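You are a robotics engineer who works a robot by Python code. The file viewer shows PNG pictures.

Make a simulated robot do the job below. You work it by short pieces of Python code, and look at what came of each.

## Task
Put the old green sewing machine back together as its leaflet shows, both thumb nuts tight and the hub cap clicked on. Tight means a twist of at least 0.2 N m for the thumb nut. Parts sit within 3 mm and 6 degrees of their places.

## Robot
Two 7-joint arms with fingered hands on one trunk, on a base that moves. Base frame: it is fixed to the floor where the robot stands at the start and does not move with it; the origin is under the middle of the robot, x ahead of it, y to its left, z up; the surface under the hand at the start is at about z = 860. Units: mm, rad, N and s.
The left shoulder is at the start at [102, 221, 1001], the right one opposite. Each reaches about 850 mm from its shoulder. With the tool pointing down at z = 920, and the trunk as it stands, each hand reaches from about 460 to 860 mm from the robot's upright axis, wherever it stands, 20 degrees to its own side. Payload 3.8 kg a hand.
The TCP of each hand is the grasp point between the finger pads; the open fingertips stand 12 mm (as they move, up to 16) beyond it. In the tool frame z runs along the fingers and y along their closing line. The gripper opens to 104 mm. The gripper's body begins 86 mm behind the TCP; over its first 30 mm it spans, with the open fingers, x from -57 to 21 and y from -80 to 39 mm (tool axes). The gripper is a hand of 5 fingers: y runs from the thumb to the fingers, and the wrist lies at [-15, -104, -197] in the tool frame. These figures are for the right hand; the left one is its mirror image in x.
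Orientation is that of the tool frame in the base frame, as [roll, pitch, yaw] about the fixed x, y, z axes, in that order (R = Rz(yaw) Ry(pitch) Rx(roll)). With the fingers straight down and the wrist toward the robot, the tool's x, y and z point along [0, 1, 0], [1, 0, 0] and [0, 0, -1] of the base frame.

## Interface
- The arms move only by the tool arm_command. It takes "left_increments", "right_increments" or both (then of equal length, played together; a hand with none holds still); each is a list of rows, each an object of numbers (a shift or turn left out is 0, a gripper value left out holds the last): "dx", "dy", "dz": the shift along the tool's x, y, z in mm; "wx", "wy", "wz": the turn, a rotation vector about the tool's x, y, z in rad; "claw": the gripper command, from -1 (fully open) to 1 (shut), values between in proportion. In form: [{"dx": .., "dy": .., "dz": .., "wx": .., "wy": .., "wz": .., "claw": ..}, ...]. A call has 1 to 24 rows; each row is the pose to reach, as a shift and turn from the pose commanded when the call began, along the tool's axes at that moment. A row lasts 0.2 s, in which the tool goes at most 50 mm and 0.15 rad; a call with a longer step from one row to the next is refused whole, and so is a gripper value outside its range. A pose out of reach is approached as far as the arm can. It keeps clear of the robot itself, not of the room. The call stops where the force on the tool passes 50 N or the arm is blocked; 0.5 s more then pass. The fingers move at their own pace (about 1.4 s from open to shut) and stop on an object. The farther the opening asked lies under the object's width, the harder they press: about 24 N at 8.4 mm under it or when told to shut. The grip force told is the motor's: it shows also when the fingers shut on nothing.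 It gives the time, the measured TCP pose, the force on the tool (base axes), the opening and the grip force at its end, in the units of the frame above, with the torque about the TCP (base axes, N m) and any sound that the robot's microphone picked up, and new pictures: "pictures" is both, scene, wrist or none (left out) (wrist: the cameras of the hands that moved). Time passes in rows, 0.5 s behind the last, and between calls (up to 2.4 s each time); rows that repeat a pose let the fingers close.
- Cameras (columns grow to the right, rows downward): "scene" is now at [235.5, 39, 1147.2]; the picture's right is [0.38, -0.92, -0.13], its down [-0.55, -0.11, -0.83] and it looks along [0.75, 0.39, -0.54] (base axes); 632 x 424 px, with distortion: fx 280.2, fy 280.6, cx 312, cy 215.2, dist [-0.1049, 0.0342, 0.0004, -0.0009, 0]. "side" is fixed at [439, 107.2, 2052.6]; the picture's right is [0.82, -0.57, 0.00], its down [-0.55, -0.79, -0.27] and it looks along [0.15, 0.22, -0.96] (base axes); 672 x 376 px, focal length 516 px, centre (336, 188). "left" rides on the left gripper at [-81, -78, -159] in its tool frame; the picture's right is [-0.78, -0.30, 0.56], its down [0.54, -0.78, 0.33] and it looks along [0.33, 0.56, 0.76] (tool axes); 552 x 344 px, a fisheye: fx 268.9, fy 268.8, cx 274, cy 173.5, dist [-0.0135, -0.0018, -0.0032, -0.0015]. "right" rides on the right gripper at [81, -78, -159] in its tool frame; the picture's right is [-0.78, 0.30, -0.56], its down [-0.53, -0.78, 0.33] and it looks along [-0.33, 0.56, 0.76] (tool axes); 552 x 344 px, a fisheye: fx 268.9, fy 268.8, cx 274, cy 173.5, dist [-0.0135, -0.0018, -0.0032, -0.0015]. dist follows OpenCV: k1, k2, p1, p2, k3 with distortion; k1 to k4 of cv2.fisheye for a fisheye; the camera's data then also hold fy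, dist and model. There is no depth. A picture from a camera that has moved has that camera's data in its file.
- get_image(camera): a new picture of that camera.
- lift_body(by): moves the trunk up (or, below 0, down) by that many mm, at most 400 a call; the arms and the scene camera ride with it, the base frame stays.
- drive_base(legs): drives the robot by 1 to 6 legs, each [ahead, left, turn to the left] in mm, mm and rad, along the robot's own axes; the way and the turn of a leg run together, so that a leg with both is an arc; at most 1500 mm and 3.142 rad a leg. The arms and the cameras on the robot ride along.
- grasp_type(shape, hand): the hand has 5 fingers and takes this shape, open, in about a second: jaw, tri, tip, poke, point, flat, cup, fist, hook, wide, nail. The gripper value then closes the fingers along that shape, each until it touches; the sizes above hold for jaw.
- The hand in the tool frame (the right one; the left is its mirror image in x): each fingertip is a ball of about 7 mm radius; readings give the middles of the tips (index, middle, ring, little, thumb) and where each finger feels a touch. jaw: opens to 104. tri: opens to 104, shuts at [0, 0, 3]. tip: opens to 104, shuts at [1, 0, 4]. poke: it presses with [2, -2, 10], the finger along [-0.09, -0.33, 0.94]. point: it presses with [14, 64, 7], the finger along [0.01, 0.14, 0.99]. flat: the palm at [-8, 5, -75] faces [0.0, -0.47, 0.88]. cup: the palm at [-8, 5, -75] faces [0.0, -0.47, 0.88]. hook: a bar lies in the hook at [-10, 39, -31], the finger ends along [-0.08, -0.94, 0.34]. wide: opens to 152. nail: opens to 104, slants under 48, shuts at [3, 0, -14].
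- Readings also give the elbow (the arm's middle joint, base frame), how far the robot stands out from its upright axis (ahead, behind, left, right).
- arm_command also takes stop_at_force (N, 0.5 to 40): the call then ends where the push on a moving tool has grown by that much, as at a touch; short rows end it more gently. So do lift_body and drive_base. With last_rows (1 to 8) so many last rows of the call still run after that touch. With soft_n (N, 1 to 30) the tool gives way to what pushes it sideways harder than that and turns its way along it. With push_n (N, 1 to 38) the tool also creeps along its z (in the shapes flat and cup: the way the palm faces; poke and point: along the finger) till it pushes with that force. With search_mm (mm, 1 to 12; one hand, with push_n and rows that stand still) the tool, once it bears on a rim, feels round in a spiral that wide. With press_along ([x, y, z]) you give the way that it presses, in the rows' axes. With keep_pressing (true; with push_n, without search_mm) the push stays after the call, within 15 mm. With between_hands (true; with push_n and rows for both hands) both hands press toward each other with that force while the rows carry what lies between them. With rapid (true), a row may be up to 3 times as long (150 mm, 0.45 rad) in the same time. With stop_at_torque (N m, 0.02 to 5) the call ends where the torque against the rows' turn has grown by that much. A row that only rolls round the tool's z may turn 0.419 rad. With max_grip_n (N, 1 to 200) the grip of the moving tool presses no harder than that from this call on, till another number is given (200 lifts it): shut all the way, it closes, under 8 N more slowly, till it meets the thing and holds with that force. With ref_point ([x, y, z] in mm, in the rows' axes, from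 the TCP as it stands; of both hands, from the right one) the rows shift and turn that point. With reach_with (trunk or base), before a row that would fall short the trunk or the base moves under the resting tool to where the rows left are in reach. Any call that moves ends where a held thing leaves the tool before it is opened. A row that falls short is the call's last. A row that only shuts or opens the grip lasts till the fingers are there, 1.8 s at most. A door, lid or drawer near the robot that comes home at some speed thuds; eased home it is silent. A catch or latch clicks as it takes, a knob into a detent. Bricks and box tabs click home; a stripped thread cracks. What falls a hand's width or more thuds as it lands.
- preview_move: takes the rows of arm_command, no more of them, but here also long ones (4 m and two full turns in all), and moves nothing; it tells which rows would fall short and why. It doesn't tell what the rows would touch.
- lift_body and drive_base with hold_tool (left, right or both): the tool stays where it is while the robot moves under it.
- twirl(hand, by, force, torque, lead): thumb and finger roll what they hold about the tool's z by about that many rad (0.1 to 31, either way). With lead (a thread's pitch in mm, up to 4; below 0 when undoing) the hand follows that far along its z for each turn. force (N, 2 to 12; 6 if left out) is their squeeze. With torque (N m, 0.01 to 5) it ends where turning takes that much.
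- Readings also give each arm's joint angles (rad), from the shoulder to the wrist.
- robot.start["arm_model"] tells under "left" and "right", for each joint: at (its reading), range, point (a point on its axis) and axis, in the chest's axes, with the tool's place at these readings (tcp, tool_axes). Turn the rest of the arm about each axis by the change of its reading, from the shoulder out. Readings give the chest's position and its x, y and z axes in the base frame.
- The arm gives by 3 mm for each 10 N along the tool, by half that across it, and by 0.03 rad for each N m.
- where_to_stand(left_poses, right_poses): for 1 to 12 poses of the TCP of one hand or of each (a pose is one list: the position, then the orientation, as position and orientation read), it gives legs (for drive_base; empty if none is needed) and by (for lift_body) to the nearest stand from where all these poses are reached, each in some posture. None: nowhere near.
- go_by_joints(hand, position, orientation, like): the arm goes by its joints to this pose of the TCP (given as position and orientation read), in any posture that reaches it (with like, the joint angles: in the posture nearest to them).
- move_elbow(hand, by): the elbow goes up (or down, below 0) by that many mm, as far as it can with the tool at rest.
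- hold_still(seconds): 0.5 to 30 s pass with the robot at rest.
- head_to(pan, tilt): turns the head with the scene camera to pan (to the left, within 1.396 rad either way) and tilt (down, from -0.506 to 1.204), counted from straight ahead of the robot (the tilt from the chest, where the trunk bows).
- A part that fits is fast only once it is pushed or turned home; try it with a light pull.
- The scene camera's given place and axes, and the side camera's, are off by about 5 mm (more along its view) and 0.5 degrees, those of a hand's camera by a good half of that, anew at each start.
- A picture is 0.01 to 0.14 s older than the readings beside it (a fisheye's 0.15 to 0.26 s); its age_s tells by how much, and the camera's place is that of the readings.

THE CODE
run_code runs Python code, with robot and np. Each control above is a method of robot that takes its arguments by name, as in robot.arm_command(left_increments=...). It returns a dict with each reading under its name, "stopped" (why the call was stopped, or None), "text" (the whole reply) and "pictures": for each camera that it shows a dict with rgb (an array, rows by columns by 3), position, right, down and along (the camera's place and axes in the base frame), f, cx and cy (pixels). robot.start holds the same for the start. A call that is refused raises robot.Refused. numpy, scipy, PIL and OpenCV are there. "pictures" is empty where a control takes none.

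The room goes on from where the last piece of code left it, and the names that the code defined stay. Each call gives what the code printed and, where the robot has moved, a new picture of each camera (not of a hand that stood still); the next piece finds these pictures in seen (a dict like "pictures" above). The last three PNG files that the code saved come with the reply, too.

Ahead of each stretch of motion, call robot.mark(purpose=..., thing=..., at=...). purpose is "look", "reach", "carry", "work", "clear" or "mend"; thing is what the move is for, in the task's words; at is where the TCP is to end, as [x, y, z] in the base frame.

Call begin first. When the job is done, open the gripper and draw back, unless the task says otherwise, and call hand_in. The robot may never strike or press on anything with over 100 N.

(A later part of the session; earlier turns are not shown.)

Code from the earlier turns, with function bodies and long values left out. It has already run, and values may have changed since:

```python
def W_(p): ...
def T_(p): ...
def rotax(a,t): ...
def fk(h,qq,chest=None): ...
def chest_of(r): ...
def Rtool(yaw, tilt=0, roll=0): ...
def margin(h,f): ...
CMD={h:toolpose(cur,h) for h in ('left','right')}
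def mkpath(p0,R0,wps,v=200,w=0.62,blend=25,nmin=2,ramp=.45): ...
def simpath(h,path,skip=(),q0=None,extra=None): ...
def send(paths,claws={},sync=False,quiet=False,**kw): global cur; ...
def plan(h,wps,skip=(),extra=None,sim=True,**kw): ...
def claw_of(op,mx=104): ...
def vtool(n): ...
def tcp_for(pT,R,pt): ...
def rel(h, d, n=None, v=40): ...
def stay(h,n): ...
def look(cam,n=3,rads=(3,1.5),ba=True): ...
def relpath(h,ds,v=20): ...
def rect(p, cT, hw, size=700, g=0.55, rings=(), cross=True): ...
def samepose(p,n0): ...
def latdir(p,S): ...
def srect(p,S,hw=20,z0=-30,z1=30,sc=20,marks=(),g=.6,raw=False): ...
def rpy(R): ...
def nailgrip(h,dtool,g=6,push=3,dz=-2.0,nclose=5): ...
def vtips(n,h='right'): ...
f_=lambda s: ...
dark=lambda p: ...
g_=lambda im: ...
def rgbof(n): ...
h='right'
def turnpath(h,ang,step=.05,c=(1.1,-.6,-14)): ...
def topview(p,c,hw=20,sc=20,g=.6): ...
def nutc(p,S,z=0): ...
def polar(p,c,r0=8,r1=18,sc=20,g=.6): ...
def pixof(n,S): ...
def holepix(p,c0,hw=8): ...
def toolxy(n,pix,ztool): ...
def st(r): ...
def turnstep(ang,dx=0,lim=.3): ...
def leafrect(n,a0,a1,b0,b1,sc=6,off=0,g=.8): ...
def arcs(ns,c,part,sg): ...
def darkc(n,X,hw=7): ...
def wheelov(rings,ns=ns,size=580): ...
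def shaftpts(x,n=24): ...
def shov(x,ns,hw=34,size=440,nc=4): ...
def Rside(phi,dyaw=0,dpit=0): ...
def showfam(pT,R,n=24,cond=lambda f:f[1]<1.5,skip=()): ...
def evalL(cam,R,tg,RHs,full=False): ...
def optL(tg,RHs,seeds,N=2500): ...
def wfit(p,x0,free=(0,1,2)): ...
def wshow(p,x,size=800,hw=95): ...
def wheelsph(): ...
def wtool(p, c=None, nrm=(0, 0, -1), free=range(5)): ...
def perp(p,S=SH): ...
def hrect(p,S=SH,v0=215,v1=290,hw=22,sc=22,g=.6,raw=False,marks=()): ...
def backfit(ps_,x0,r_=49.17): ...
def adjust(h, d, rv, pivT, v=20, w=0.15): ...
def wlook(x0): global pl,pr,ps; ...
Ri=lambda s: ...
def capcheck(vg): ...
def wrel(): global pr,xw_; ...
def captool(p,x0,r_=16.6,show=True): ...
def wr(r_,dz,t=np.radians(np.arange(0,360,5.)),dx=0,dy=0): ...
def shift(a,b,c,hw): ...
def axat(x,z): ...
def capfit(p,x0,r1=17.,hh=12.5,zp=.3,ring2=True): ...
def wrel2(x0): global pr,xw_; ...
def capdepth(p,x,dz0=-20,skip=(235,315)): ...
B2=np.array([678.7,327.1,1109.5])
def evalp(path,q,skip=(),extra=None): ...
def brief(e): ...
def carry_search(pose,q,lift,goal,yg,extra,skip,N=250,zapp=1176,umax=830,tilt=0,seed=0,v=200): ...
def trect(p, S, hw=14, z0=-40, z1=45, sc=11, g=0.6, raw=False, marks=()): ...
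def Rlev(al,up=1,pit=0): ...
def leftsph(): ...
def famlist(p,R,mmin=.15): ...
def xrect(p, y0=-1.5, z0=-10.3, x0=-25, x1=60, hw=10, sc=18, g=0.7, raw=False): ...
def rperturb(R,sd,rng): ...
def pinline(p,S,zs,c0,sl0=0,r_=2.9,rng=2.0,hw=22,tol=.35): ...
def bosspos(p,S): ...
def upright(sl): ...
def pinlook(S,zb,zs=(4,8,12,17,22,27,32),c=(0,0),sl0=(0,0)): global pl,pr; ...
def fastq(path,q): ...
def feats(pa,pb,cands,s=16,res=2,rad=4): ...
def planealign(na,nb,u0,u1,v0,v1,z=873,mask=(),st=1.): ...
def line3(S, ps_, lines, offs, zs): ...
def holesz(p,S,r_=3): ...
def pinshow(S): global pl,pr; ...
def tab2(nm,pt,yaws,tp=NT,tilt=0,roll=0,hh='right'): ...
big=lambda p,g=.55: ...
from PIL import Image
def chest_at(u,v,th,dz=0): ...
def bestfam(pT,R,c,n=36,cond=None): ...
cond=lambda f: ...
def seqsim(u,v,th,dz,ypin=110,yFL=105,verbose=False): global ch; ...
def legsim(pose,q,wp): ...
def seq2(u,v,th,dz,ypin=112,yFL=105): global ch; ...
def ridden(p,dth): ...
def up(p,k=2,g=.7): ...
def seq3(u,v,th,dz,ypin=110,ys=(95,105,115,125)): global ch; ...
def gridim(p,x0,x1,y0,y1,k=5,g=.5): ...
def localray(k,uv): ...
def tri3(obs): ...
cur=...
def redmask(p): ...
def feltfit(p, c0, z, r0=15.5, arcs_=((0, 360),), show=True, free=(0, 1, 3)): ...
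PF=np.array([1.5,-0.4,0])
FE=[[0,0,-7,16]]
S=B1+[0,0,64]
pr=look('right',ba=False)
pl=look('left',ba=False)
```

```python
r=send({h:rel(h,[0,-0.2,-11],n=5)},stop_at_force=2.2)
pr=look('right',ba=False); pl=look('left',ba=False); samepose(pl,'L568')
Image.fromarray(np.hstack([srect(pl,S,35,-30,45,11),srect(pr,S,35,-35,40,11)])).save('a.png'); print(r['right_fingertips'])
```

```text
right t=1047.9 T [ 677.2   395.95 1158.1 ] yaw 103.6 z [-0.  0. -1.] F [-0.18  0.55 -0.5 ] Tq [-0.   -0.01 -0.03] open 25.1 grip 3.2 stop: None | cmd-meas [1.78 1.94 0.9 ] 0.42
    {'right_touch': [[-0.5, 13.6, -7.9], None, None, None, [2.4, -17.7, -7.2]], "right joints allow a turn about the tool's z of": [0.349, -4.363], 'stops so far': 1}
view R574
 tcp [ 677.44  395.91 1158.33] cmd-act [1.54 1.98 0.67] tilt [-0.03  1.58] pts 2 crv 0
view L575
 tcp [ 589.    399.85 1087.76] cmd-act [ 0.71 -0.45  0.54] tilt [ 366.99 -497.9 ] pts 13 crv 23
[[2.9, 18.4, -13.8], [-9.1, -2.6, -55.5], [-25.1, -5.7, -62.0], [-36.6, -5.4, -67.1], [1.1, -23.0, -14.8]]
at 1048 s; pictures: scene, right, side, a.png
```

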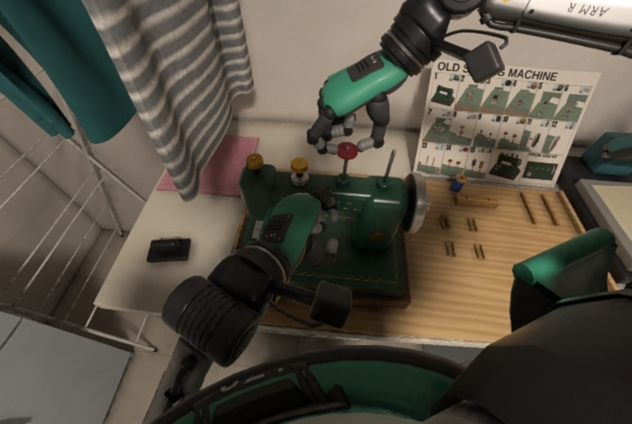

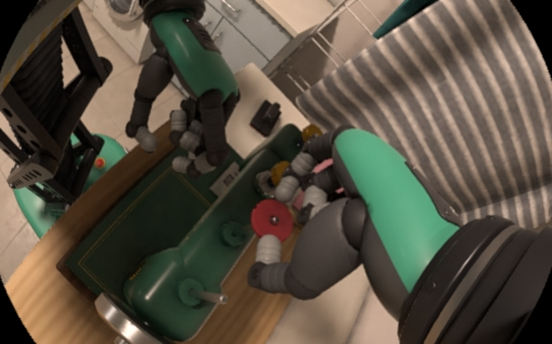

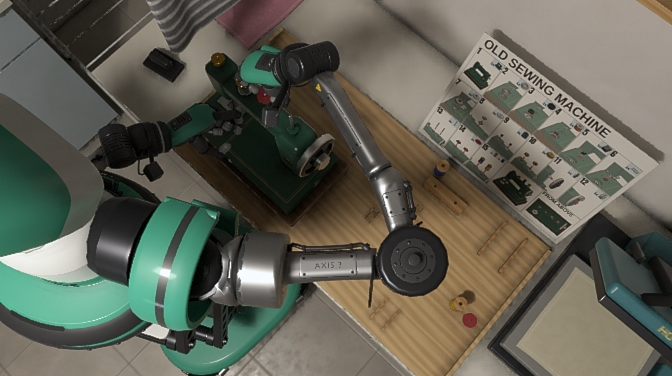

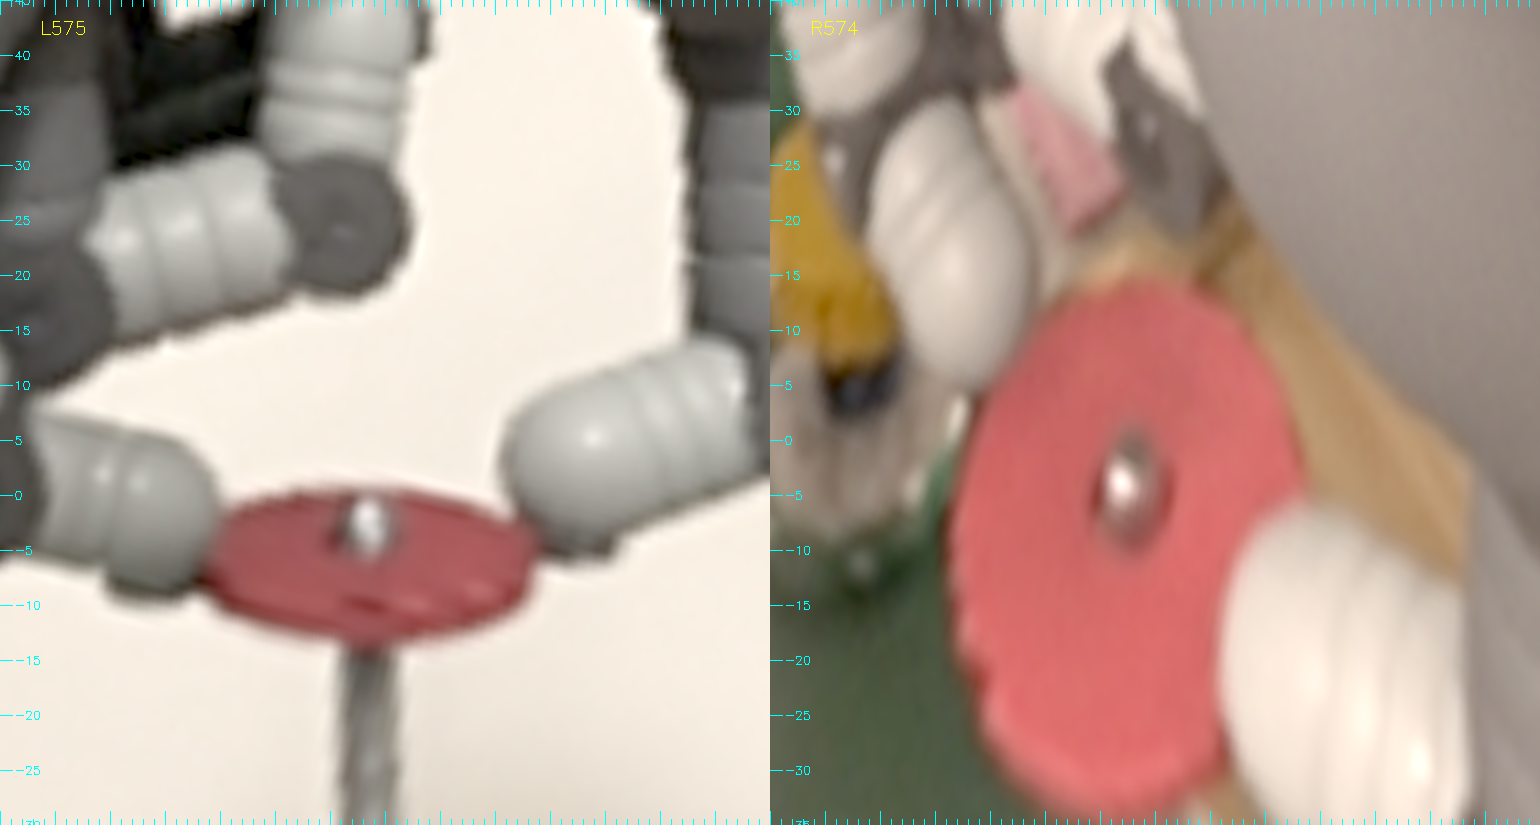

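```python
p0,R0=CMD[h]; fc=np.array([0,-1.5,-8.]); c=p0+R0@fc; R1=R0@rotax([0,1,0],np.radians(10))
wps=[(c+[0,0,-12]-R1@fc,R1),(c+[0,0,-52]-R1@fc,R1)]
path=mkpath(p0,R0,wps,v=24,w=.2,blend=4,ramp=.25); simpath(h,path,('pin1','boss1'))
r=send({h:path},stop_at_force=2.2); print(r.get('right_touch'))
pl=look('left',ba=False); samepose(pl,'L568')
Image.fromarray(srect(pl,S,50,-80,25,9)).save('a.png')
```

```text
sim right rows 14 ik True hand (4.9, 'nut2', 15, 13) arm (114.5, 'pin2', 11, 13) jmargin 0.34 elbow [ 609.   12. 1329.] q [ 1.7   1.29 -1.77  2.06 -1.04  1.06  2.43]
right t=1051.2 T [ 677.49  397.22 1106.  ] yaw 103.7 z [-0.16 -0.03 -0.99] F [-0.16 -0.68 -0.2 ] Tq [0.03 0.02 0.01] open 26.1 grip 3.1 stop: None | cmd-meas [0.14 0.33 1.12] 0.57
    {'right_touch': [[-1.1, 14.0, -8.4], None, None, None, [-0.2, -17.2, -6.4]], "right joints allow a turn about the tool's z of": [0.349, -5.585], 'stops so far': 1}
[[-1.1, 14.0, -8.4], None, None, None, [-0.2, -17.2, -6.4]]
view L576
 tcp [ 589.36  399.97 1087.84] cmd-act [ 0.36 -0.57  0.46] tilt [ 367.25 -498.47] pts 13 crv 32
at 1051 s; pictures: scene, right, side, a.png
```

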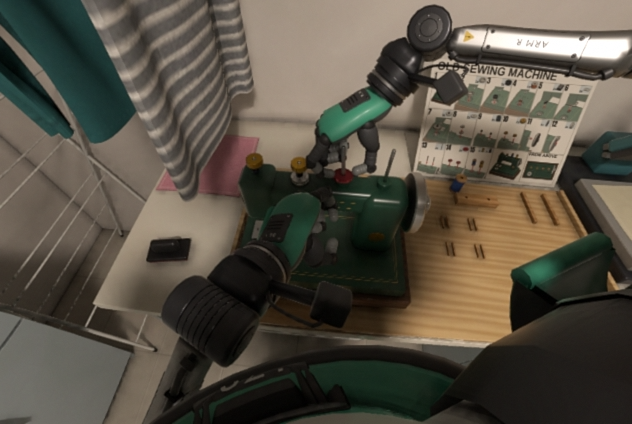

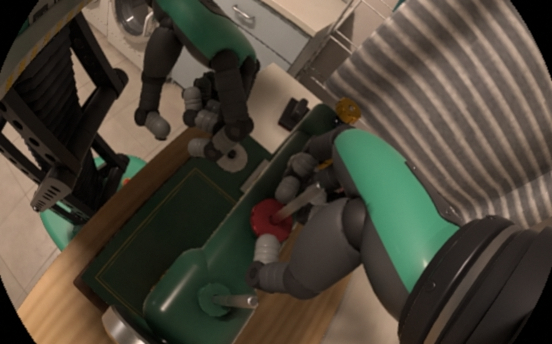

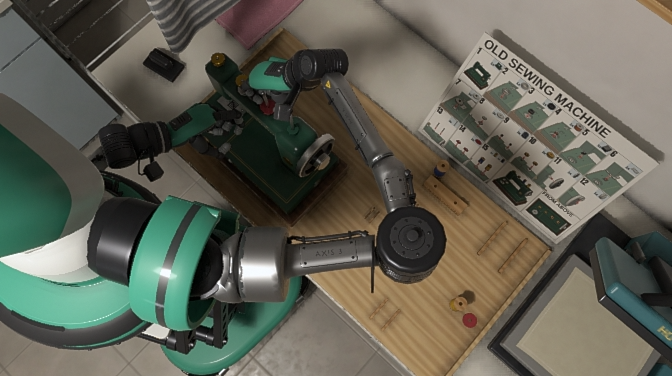

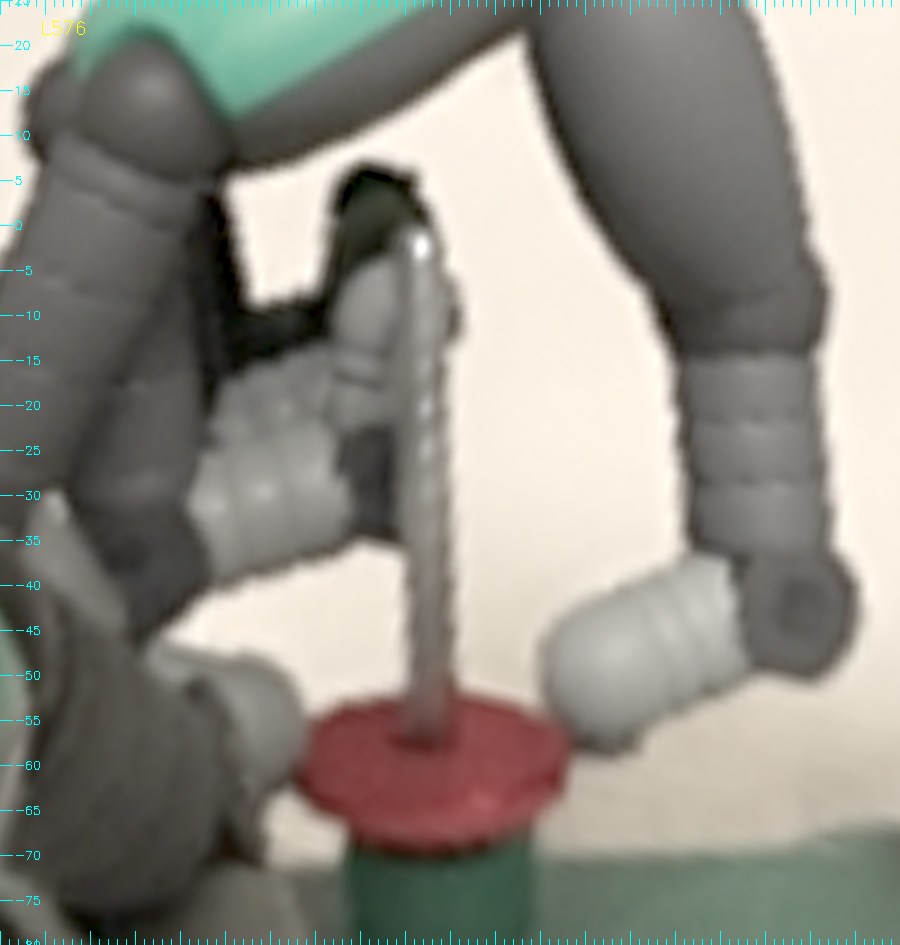

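```python
robot.mark(purpose='clear',thing='red felt',at=(CMD[h][0]+[0,0,90]).round().tolist())
r=send({h:stay(h,2)},{h:claw_of(32)}); print(r.get('right_touch'))
path=mkpath(*CMD[h],[(CMD[h][0]+[0,0,88],None)],v=80)
r=send({h:path}); print(r.get('right_touch'),r.get('heard'),r['right_joint angles'])
pl=look('left',ba=False); samepose(pl,'L568')
Image.fromarray(srect(pl,S,30,-80,10,10)).save('a.png')
```

```text
right t=1052.5 T [ 677.44  397.44 1105.8 ] yaw 103.8 z [-0.16 -0.04 -0.99] F [0.43 0.11 0.6 ] Tq [0.01 0.02 0.02] open 32.3 grip 0.1 stop: None | cmd-meas [0.19 0.11 1.32] 0.52
    {'left_mean force': [0.08, 0.12, 0.0], 'right_mean force': [0.06, -0.2, 0.14], "right joints allow a turn about the tool's z of": [0.349, -5.585], 'stops so far': 1}
None
right t=1054.5 T [ 677.46  397.53 1194.9 ] yaw 103.7 z [-0.16 -0.03 -0.99] F [-0.26  0.67  0.  ] Tq [ 0.   -0.04  0.  ] open 32.3 grip 0.1 stop: None | cmd-meas [0.17 0.02 0.22] 0.57
    {"right joints allow a turn about the tool's z of": [0.349, -5.585], 'stops so far': 1}
None None [1.878, 1.292, -1.702, 2.046, -0.925, 1.22, 2.527]
view L577
 tcp [ 589.24  400.31 1087.89] cmd-act [ 0.47 -0.91  0.41] tilt [ 367.95 -497.84] pts 13 crv 34
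at 1055 s; pictures: scene, right, side, a.png
```

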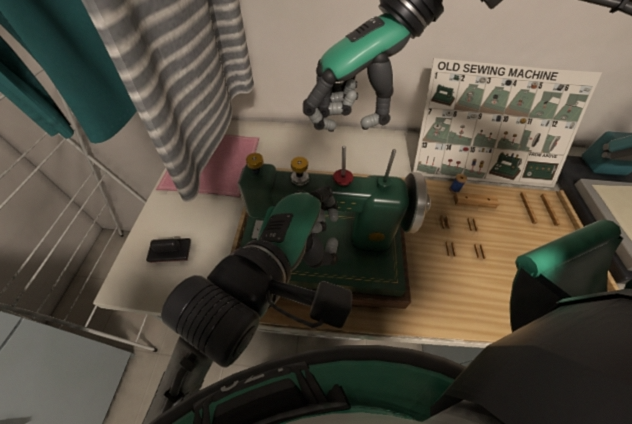

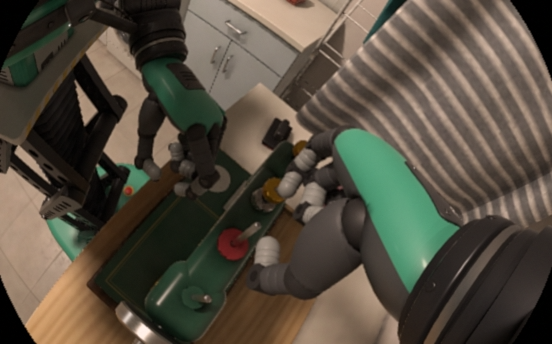

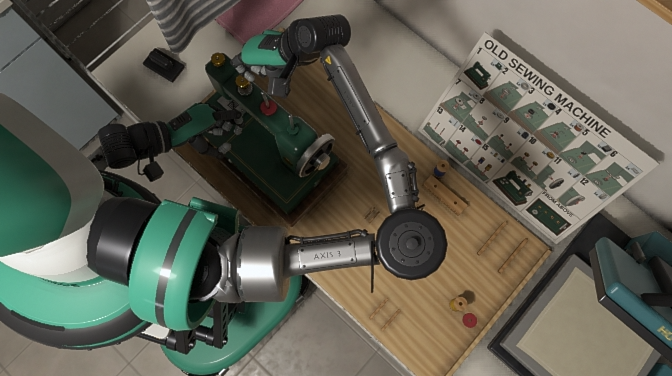

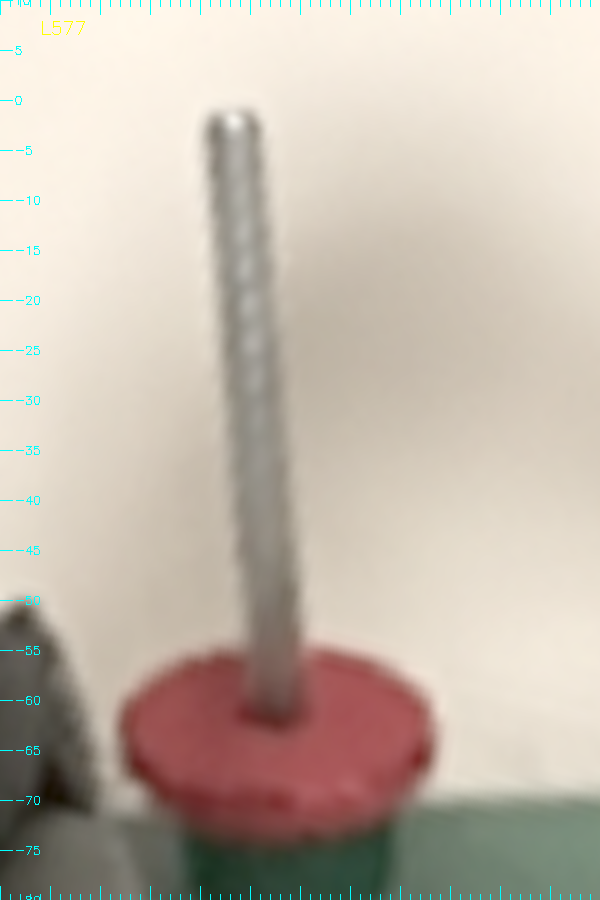

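```python
q=np.array(cur['right_joint angles']); pose=CMD[h]; ch=chest_of(cur); chN=ch
def runlegs(legs,pose,q,skip=('table','pin1','pin2','bspool','yspool')):
    for nm,wp in legs:
        path=mkpath(*pose,[(W_(a),Rtool(y)) for a,y in wp],v=220,w=.62,blend=25)
        e=evalp(path,q,skip); q=e['Q'][-1]; pose=path[-1]; P=fk(h,q,ch)[2]; print('  ',nm,brief(e),'endmg %.2f'%margin(h,q),T_(P[3]).round())
    return pose,q
yp=104
legs=[('FR',[([740,230,1200],95),([740,0,1050],45),([669,-197,940],0),([669,-197,871],0)]),
      ('pin2',[([669,-197,960],0),([760,40,1060],55),([770,215,1180],95),([700,320,1200],yp),([679,327,1180],yp),([679,327,1110],yp)]),
      ('BS',[([679,327,1200],yp),([800,220,1180],100),([894,74,980],75),([894,74,905],75)]),
      ('pin1',[([894,74,990],75),([815,215,1160],98),([720,370,1240],yp),([679,392,1220],yp),([679,392,1150],yp)]),
      ('YS',[([679,392,1215],yp),([750,230,1215],95),([750,0,1060],50),([673,-152,970],20),([673,-152,905],20)]),
      ('pin2',[([673,-152,990],20),([760,40,1080],60),([770,215,1200],95),([700,320,1240],yp),([679,327,1220],yp),([679,327,1150],yp)])]
runlegs(legs,pose,q);
```

```text
FR {'Q': [2.06, 2.48, -2.23, 1.35, -1.39, 0.64, 2.33], 'ok': True, 'mg': 0.07, 'ca': 160.9, 'stp': 0.12, 'hc': (17.2, 'pressbase', 20), 'q2': 2.5, 'n': 22} endmg 0.09 [ 315.  -48. 1206.]
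   pin2 {'Q': [1.83, 1.61, -1.86, 2.23, -1.13, 1.09, 2.28], 'ok': True, 'mg': 0.07, 'ca': 149.2, 'stp': 0.11, 'hc': (18.5, 'wheel', 24), 'q2': 2.5, 'n': 23} endmg 0.28 [ 537.  -45. 1317.]
   BS {'Q': [1.33, 1.25, -2.09, 0.87, -0.3, 0.99, 1.3], 'ok': True, 'mg': 0.28, 'ca': 155.9, 'stp': 0.17, 'hc': (26.7, 'wheel', 24), 'q2': 1.61, 'n': 16} endmg 0.48 [ 607.   15. 1279.]
   pin1 {'Q': [1.97, 1.38, -1.9, 2.19, -1.1, 1.04, 2.47], 'ok': True, 'mg': 0.32, 'ca': 152.4, 'stp': 0.16, 'hc': (37.2, 'leaflet', 20), 'q2': 1.57, 'n': 17} endmg 0.32 [ 588.   -8. 1344.]
   YS {'Q': [2.13, 2.54, -2.11, 1.45, -1.43, 0.94, 2.09], 'ok': True, 'mg': 0.03, 'ca': 148.0, 'stp': 0.13, 'hc': (51.7, 'nut2', 15), 'q2': 2.54, 'n': 20} endmg 0.03 [ 308.  -38. 1191.]
   pin2 {'Q': [2.03, 1.61, -1.92, 2.23, -1.08, 1.18, 2.33], 'ok': True, 'mg': 0.03, 'ca': 150.5, 'stp': 0.12, 'hc': (55.2, 'wheel', 24), 'q2': 2.54, 'n': 21} endmg 0.28 [ 538.  -44. 1319.]
at 1055 s; pictures: none, as the robot has not moved
```

```python
R=Rtool(0); pH=tcp_for([669.5,-197.4,0],R,PF); pH[2]=900
path=plan(h,[([735,230,1205],Rtool(92,4)),([735,0,1060],Rtool(42)),(pH+[0,0,55],R),(pH,R)],skip=('table',),v=240,blend=30)
robot.mark(purpose='reach',thing='second red felt',at=W_([669.5,-198.9,871]).round().tolist())
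```

```text
sim right rows 21 ik True hand (23.7, 'yspool', 15, 20) arm (167.3, 'lid', 11, 13) jmargin 0.05 elbow [ 306.  -48. 1214.] q [ 2.02  2.5  -2.15  1.42 -1.44  0.69  2.4 ]
 preview: every row is in reach
at 1055 s; pictures: scene, side
```

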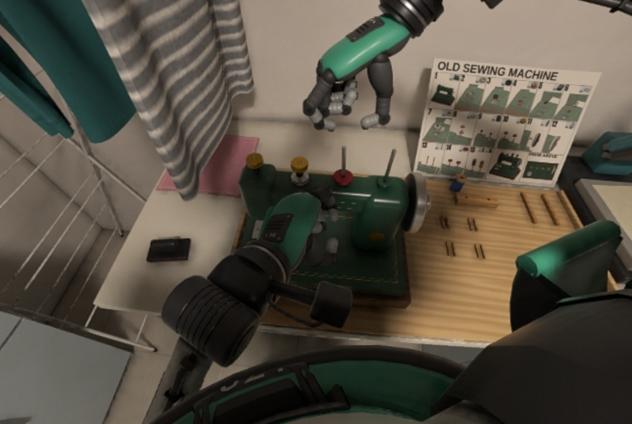

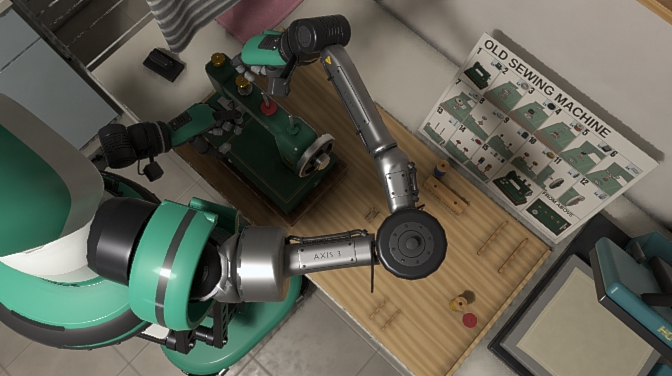

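```python
r=send({h:path},{h:claw_of(42)}); print(r.get('heard'),r['right_joint angles'])
pr=look('right',ba=False); t_,R_=vtool(pr['name'])
x=feltfit(pr,[669.5,-197.4],874.7); print('tool',R_.T@(W_(x[:3])-t_))
Image.fromarray(np.hstack([rect(pr,[x[0],x[1],z],60,size=700,rings=(15.5,3.5)) for z in(874.7,)])).save('a.png')
```

```text
right t=1059.2 T [ 667.61 -200.76  898.1 ] yaw 0.0 z [ 0.    0.01 -1.  ] F [ 0.04  0.2  -0.1 ] Tq [ 0.01  0.01 -0.01] open 42.2 grip 0.0 stop: None | cmd-meas [2.29 1.86 1.9 ] 0.3
    {"right joints allow a turn about the tool's z of": [0.175, -1.222], 'stops so far': 1}
None [1.803, 2.377, -2.232, 1.4, -1.091, 0.522, 2.274]
view R578
 tcp [ 667.12 -200.46  897.94] cmd-act [2.78 1.56 2.06] tilt [2.02 5.73] pts 0 crv 0
felt [ 668.55 -195.55  874.7    16.36] 60 rms 0.24
tool [ 4.78  1.38 23.27]
at 1059 s; pictures: scene, right, side, a.png
```

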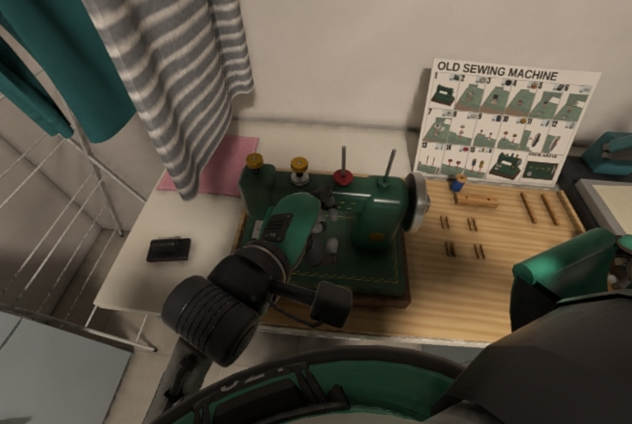

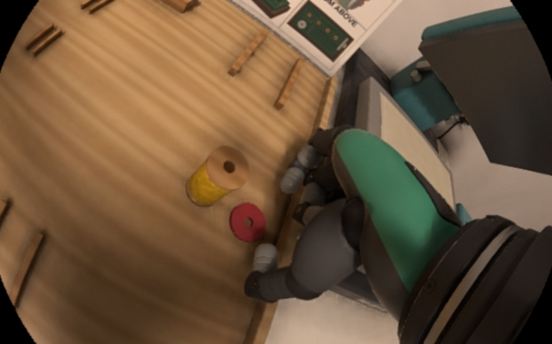

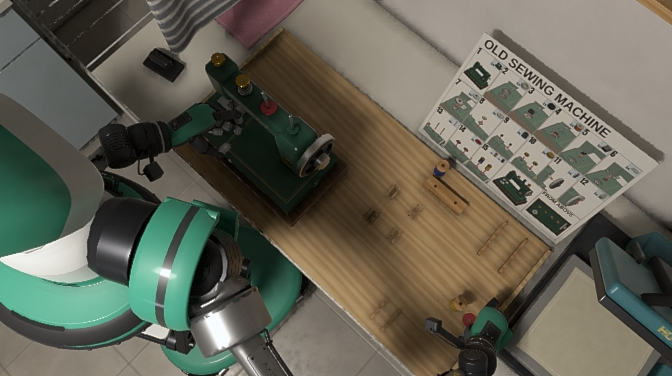

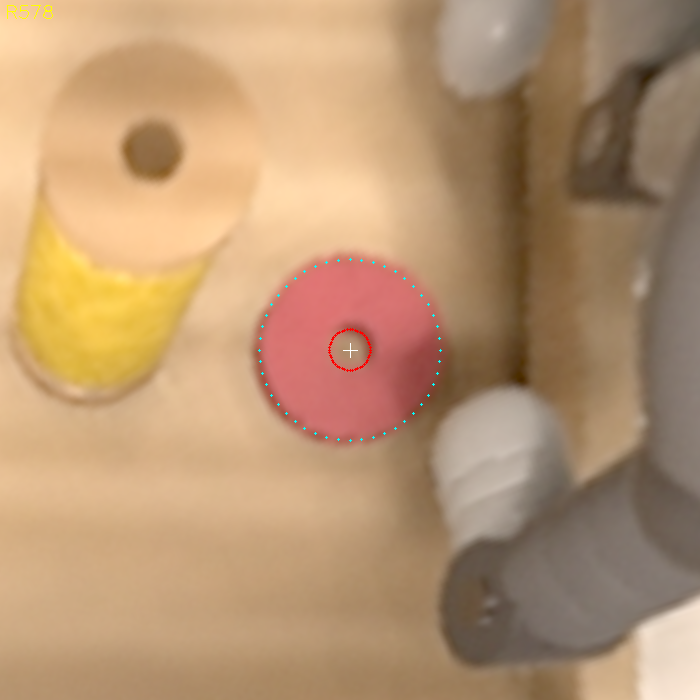

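```python
PF=np.array([1.0,-0.4,0]); tgt=np.array([x[0]+.3,x[1]-.3,0])-T_(R_@PF); d=tgt-T_(t_); d[2]=871-T_(t_)[2]; print(d)
r=send({h:relpath(h,[d*[1,1,.5],d],v=40)})
pr=look('right',ba=False); t_,R_=vtool(pr['name'])
x=feltfit(pr,x[:2],874.7,arcs_=((-120,-40),(30,140))); print('tool',R_.T@(W_(x[:3])-t_)); print(cur.get('right_touch'))
Image.fromarray(np.hstack([rect(pr,[x[0],x[1],z],45,size=700,rings=(15.5,3.5)) for z in(874.7,)])).save('a.png')
```

```text
[  2.13   3.61 -26.94]
right t=1060.5 T [ 669.85 -195.43  870.4 ] yaw 0.2 z [ 0.    0.01 -1.  ] F [-0.53 -0.08 -0.1 ] Tq [-0.01  0.05 -0.02] open 42.2 grip 0.1 stop: None | cmd-meas [2.19 0.14 2.66] 0.36
    {"right joints allow a turn about the tool's z of": [0.175, -1.047], 'stops so far': 1}
view R579
 tcp [ 669.73 -195.37  870.82] cmd-act [2.3  0.08 2.24] tilt [3.5 5.3] pts 0 crv 0
felt [ 669.26 -194.2   874.7    16.47] 33 rms 0.33
tool [ 1.19 -0.45 -3.88]
None
at 1061 s; pictures: scene, right, side, a.png
```

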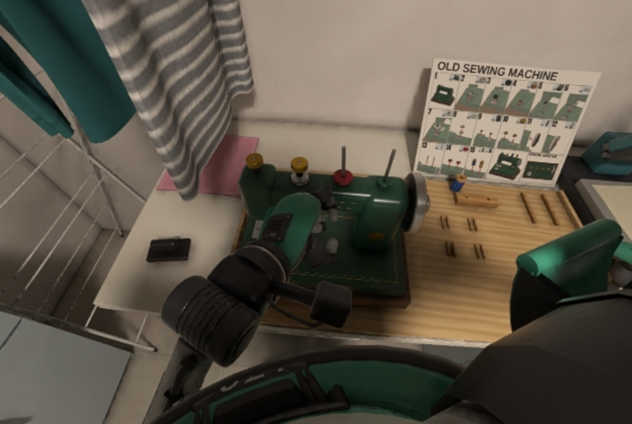

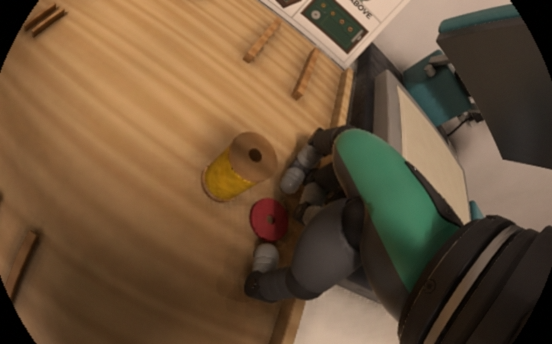

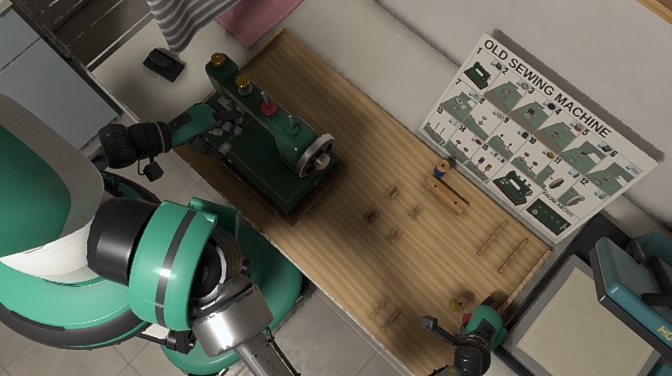

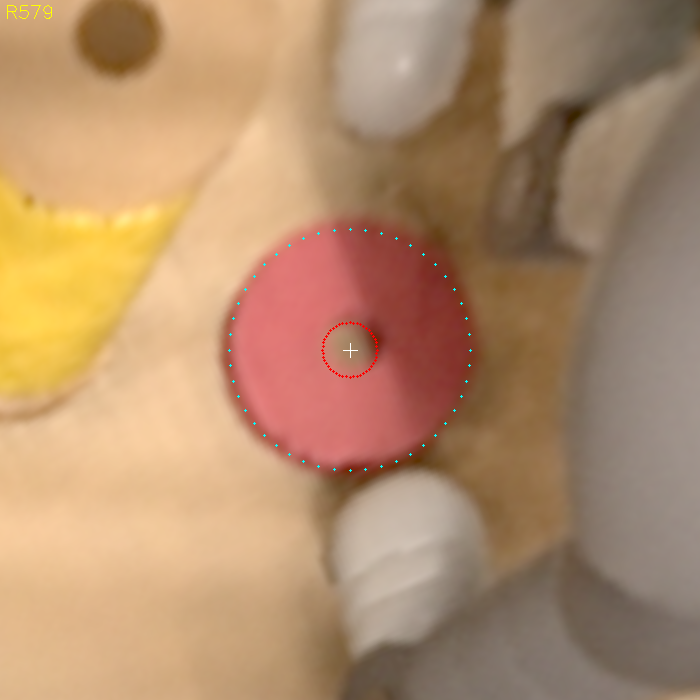

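```python
r=nailgrip(h,[0.0,-0.5],g=6,push=3,dz=-4.5)
pr=look('right',ba=False); t_,R_=vtool(pr['name'])
x=feltfit(pr,x[:2],874.7,arcs_=((-120,-50),(40,140))); print('tool',R_.T@(W_(x[:3])-t_))
Image.fromarray(np.hstack([rect(pr,[x[0],x[1],z],36,size=600,rings=(15.5,3.5)) for z in(874.7,)])).save('a.png')
```

```text
right t=1061.9 T [ 668.59 -196.89  864.7 ] yaw 0.0 z [ 0.    0.01 -1.  ] F [-0.22 -0.98  4.1 ] Tq [ 0.01 -0.07  0.  ] open 42.2 grip 0.1 stop: None | cmd-meas [2.94 1.6  3.86] 0.33
    {'left_mean force': [0.06, 0.23, -0.14], 'right_mean force': [-0.03, -0.5, 3.1], 'right_touch': [[4.8, 23.9, -7.4], None, None, None, [-2.1, -23.6, -5.8]], "right joints allow a turn about the tool's z of": [0.349, -1.047], 'stops so far': 1}
right t=1063.4 T [ 667.39 -197.23  864.7 ] yaw 0.0 z [ 0.    0.01 -1.  ] F [-1.4  -1.63  3.4 ] Tq [ 0.   -0.04 -0.01] open 27.1 grip 4.4 stop: None | cmd-meas [ 1.21  0.34 -1.2 ] 0.33
    {'left_mean force': [-0.14, 0.12, 0.11], 'right_mean force': [0.06, -0.01, 3.0], 'right_touch': [[1.8, 15.3, -9.1], None, None, None, [3.7, -16.1, -10.2]], "right joints allow a turn about the tool's z of": [0.349, -1.047], 'stops so far': 1}
[3.0, 19.4, -13.8] [2.1, -21.3, -15.6]
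view R580
 tcp [ 667.46 -197.47  865.17] cmd-act [ 1.13  0.58 -1.67] tilt [3.43 4.49] pts 0 crv 0
felt [ 665.98 -197.04  874.7    16.62] 29 rms 0.26
tool [ 0.47 -1.45 -9.54]
at 1063 s; pictures: scene, right, side, a.png
```

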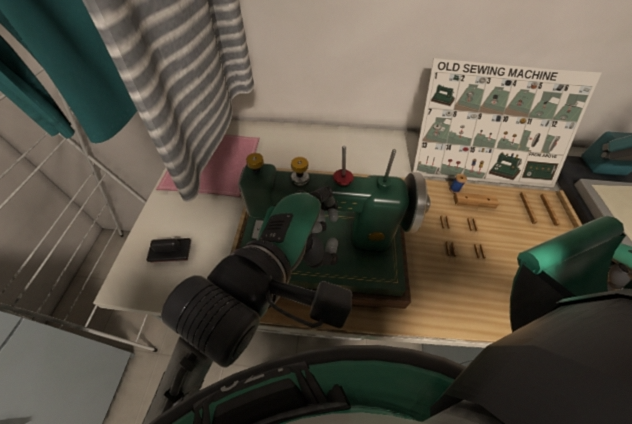

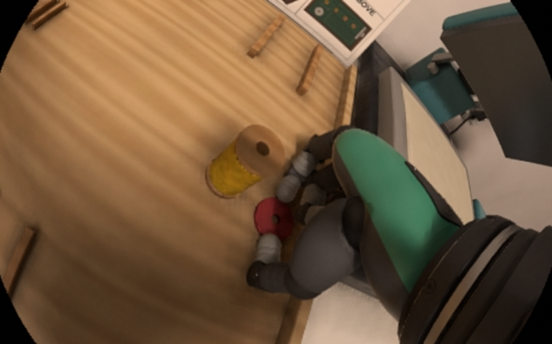

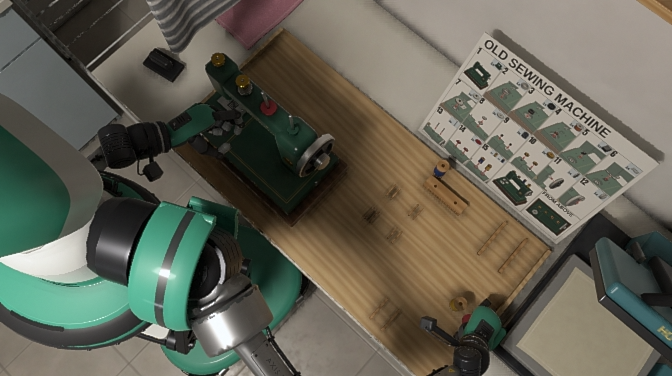

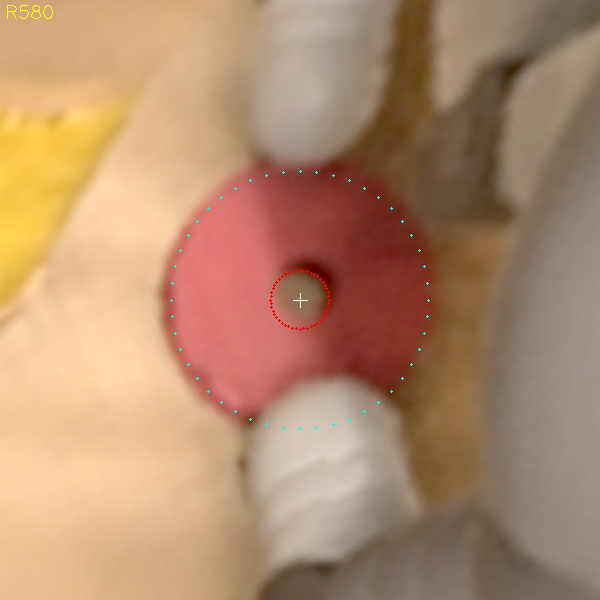

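```python
robot.mark(purpose='carry',thing='red felt to the right spool pin',at=W_([679,327,1108]).round().tolist())
r=send({h:rel(h,[0,0,40],n=5)})
print(r['right_fingertips'][0],r['right_fingertips'][4])
pr=look('right',ba=False); t_,R_=vtool(pr['name']); z=T_(t_)[2]+9
x=feltfit(pr,x[:2],z,arcs_=((-120,-50),(40,140))); print('tool',R_.T@(W_(x[:3])-t_))
pl=look('left',ba=False); samepose(pl,'L568'); S2=B2+[0,0,64]
Image.fromarray(np.hstack([rect(pr,[x[0],x[1],z],36,size=700,rings=(15.5,3.5)),srect(pl,S2,20,-65,5,10)])).save('a.png')
q=np.array(cur['right_joint angles']); print(q)
R=Rtool(104); g=tcp_for(B2,R,[0,-1.5,0]); g[2]=1180
path=plan(h,[([669,-197,965],Rtool(0)),([750,40,1070],Rtool(55)),([760,215,1190],Rtool(95)),(g+[20,-8,24],R),(g,R)],skip=('table','pin2'),extra=FE,v=190,blend=30)
```

```text
right t=1064.9 T [ 669.86 -196.25  904.4 ] yaw 0.0 z [ 0.    0.01 -1.  ] F [0.12 1.   1.  ] Tq [-0.02 -0.03  0.01] open 25.1 grip 6.0 stop: None | cmd-meas [-1.27 -0.63 -0.9 ] 0.33
    {'right_touch': [[-0.3, 15.4, -8.9], None, None, None, [2.0, -17.7, -7.6]], "right joints allow a turn about the tool's z of": [0.175, -1.222], 'stops so far': 1}
[2.9, 20.1, -12.7] [3.5, -22.1, -15.4]
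view R581
 tcp [ 669.41 -196.29  904.04] cmd-act [-0.82 -0.6  -0.54] tilt [2.95 4.58] pts 1 crv 0
felt [ 667.78 -194.2   913.04   16.49] 29 rms 0.23
tool [ 2.13 -1.6  -9.  ]
view L582
 tcp [ 588.36  400.18 1088.35] cmd-act [ 1.36 -0.78 -0.05] tilt [ 367.41 -497.29] pts 12 crv 6
[ 1.75  2.36 -2.23  1.43 -1.06  0.49  2.28]
 sim right rows 22 ik True hand (12.9, 'yspool', 28, 0) arm (160.9, 'lid', 11, 7) jmargin 0.16 elbow [ 541.  -42. 1328.] q [ 1.6   1.59 -1.41  2.22 -1.02  1.23  2.37]
 preview: every row is in reach
at 1065 s; pictures: scene, right, side, a.png
```

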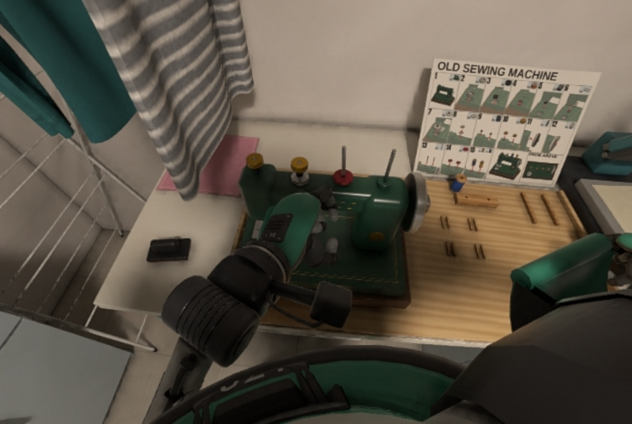

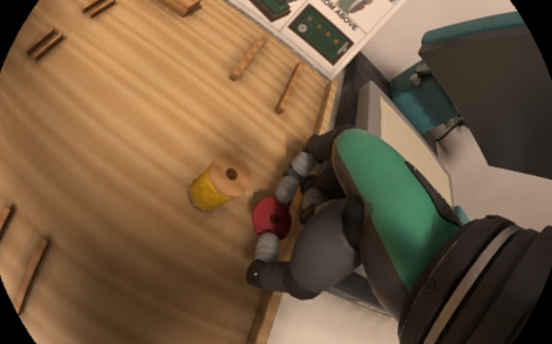

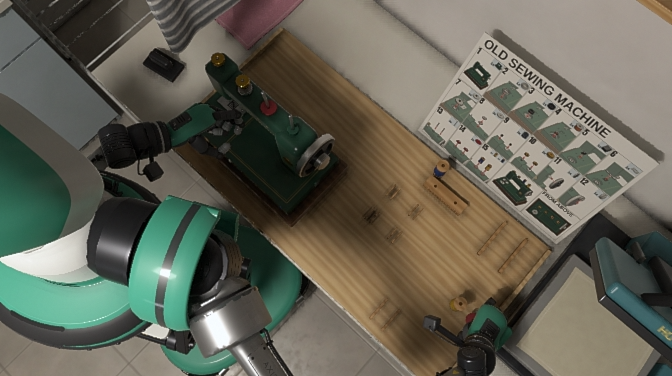

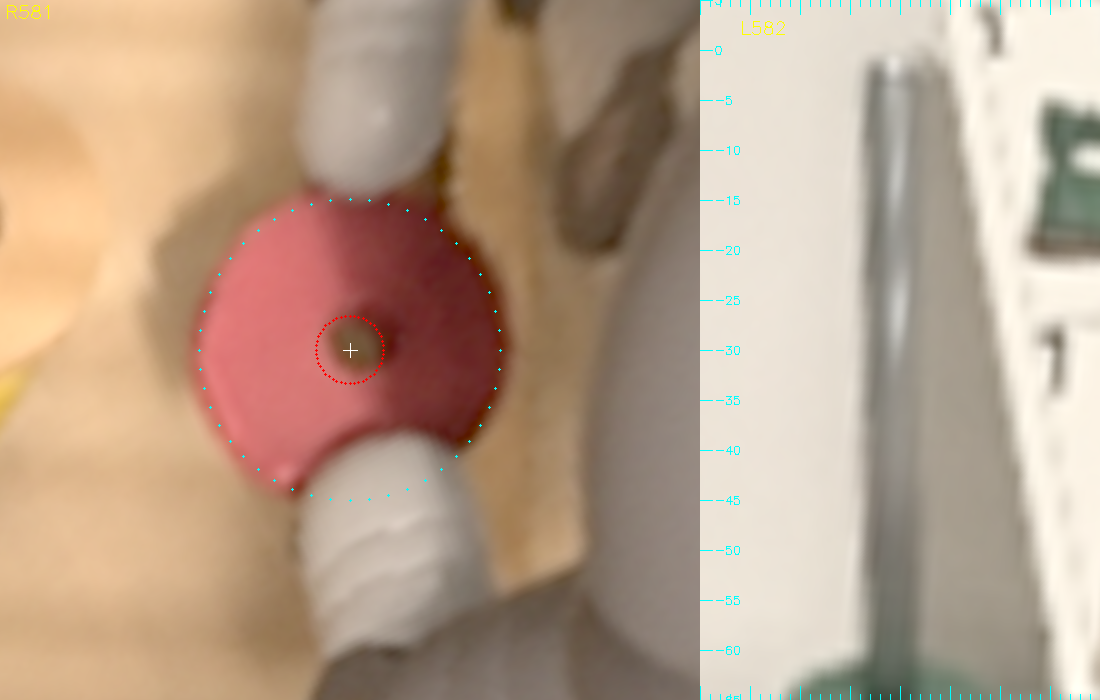

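```python
g=tcp_for(B2,R,[1.5,-1.5,0]); g[2]=1178
path=plan(h,[([669,-197,965],Rtool(0)),([750,40,1070],Rtool(55)),([760,215,1190],Rtool(95)),(g+[20,-8,24],R),(g,R)],skip=('table','pin2'),extra=FE,v=190,blend=30,sim=False)
r=send({h:path}); print(r.get('heard'),r['right_joint angles'])
pr=look('right',ba=False); pl=look('left',ba=False); samepose(pl,'L568'); S=S2
Image.fromarray(np.hstack([srect(pl,S,22,-22,26,18),srect(pr,S,22,-70,26,9)])).save('a.png'); print(latdir(pl,S),latdir(pr,S))
```

```text
right t=1069.7 T [ 681.4   329.16 1179.5 ] yaw 103.7 z [-0. -0. -1.] F [-0.86 -0.62  0.  ] Tq [-0.04  0.01 -0.01] open 24.9 grip 6.0 stop: None | cmd-meas [-1.61 -0.24 -1.5 ] 0.34
    {'right_touch': [[0.6, 14.8, -8.3], None, None, None, [3.0, -17.4, -7.5]], "right joints allow a turn about the tool's z of": [0.524, -3.84], 'stops so far': 1}
None [1.553, 1.583, -1.374, 2.21, -1.031, 1.227, 2.368]
view R583
 tcp [ 680.76  329.65 1179.46] cmd-act [-0.96 -0.73 -1.46] tilt [-0.96 -2.02] pts 1 crv 0
view L584
 tcp [ 588.53  400.11 1088.65] cmd-act [ 1.19 -0.72 -0.35] tilt [ 367.23 -497.92] pts 13 crv 33
[-0.32 -0.95  0.  ] [ 0.85 -0.52  0.  ]
at 1070 s; pictures: scene, right, side, a.png
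```

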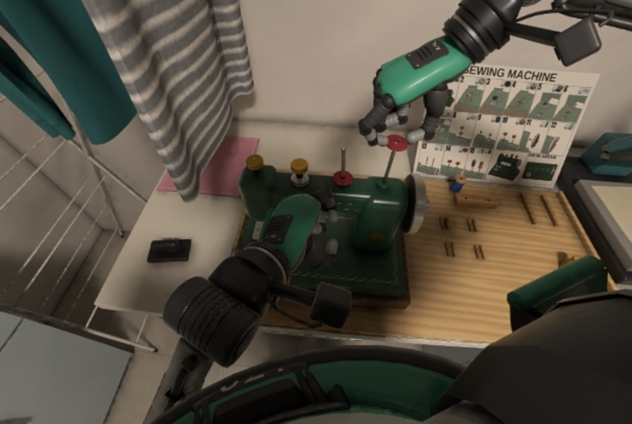

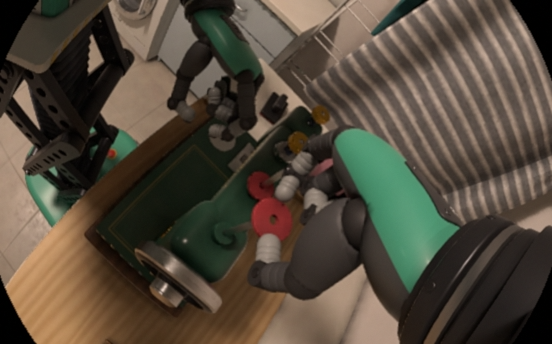

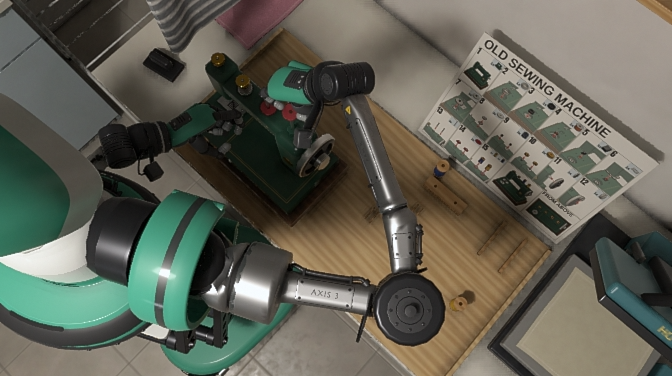

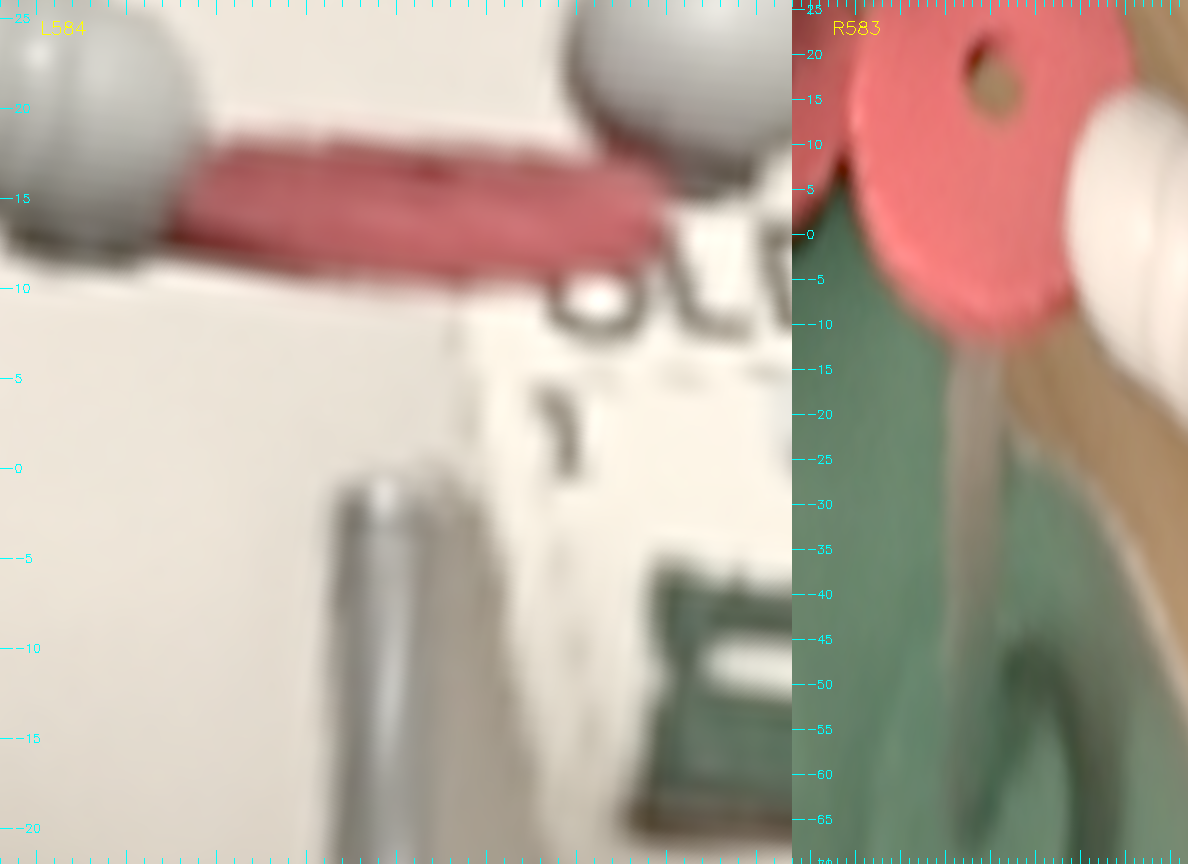

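```python
r=send({h:relpath(h,[[-0.6,1.1,-8.5]],v=16)})
pr=look('right',ba=False); pl=look('left',ba=False); samepose(pl,'L568')
Image.fromarray(np.hstack([srect(pl,S,22,-22,26,18),srect(pr,S,22,-42,18,14.4)])).save('a.png')
```

```text
right t=1070.9 T [ 680.78  330.94 1170.4 ] yaw 103.6 z [-0. -0. -1.] F [-0.23  0.36 -0.9 ] Tq [ 0.03 -0.01  0.01] open 24.9 grip 6.2 stop: None | cmd-meas [-1.59 -0.92 -0.9 ] 0.45
    {'right_touch': [[0.3, 14.6, -7.6], None, None, None, [2.9, -17.3, -7.3]], "right joints allow a turn about the tool's z of": [0.524, -3.84], 'stops so far': 1}
view R585
 tcp [ 680.68  330.19 1171.29] cmd-act [-1.49 -0.17 -1.79] tilt [-1.79 -1.23] pts 2 crv 0
view L586
 tcp [ 588.55  400.3  1088.6 ] cmd-act [ 1.17 -0.9  -0.3 ] tilt [ 367.19 -497.99] pts 13 crv 30
at 1071 s; pictures: scene, right, side, a.png
```

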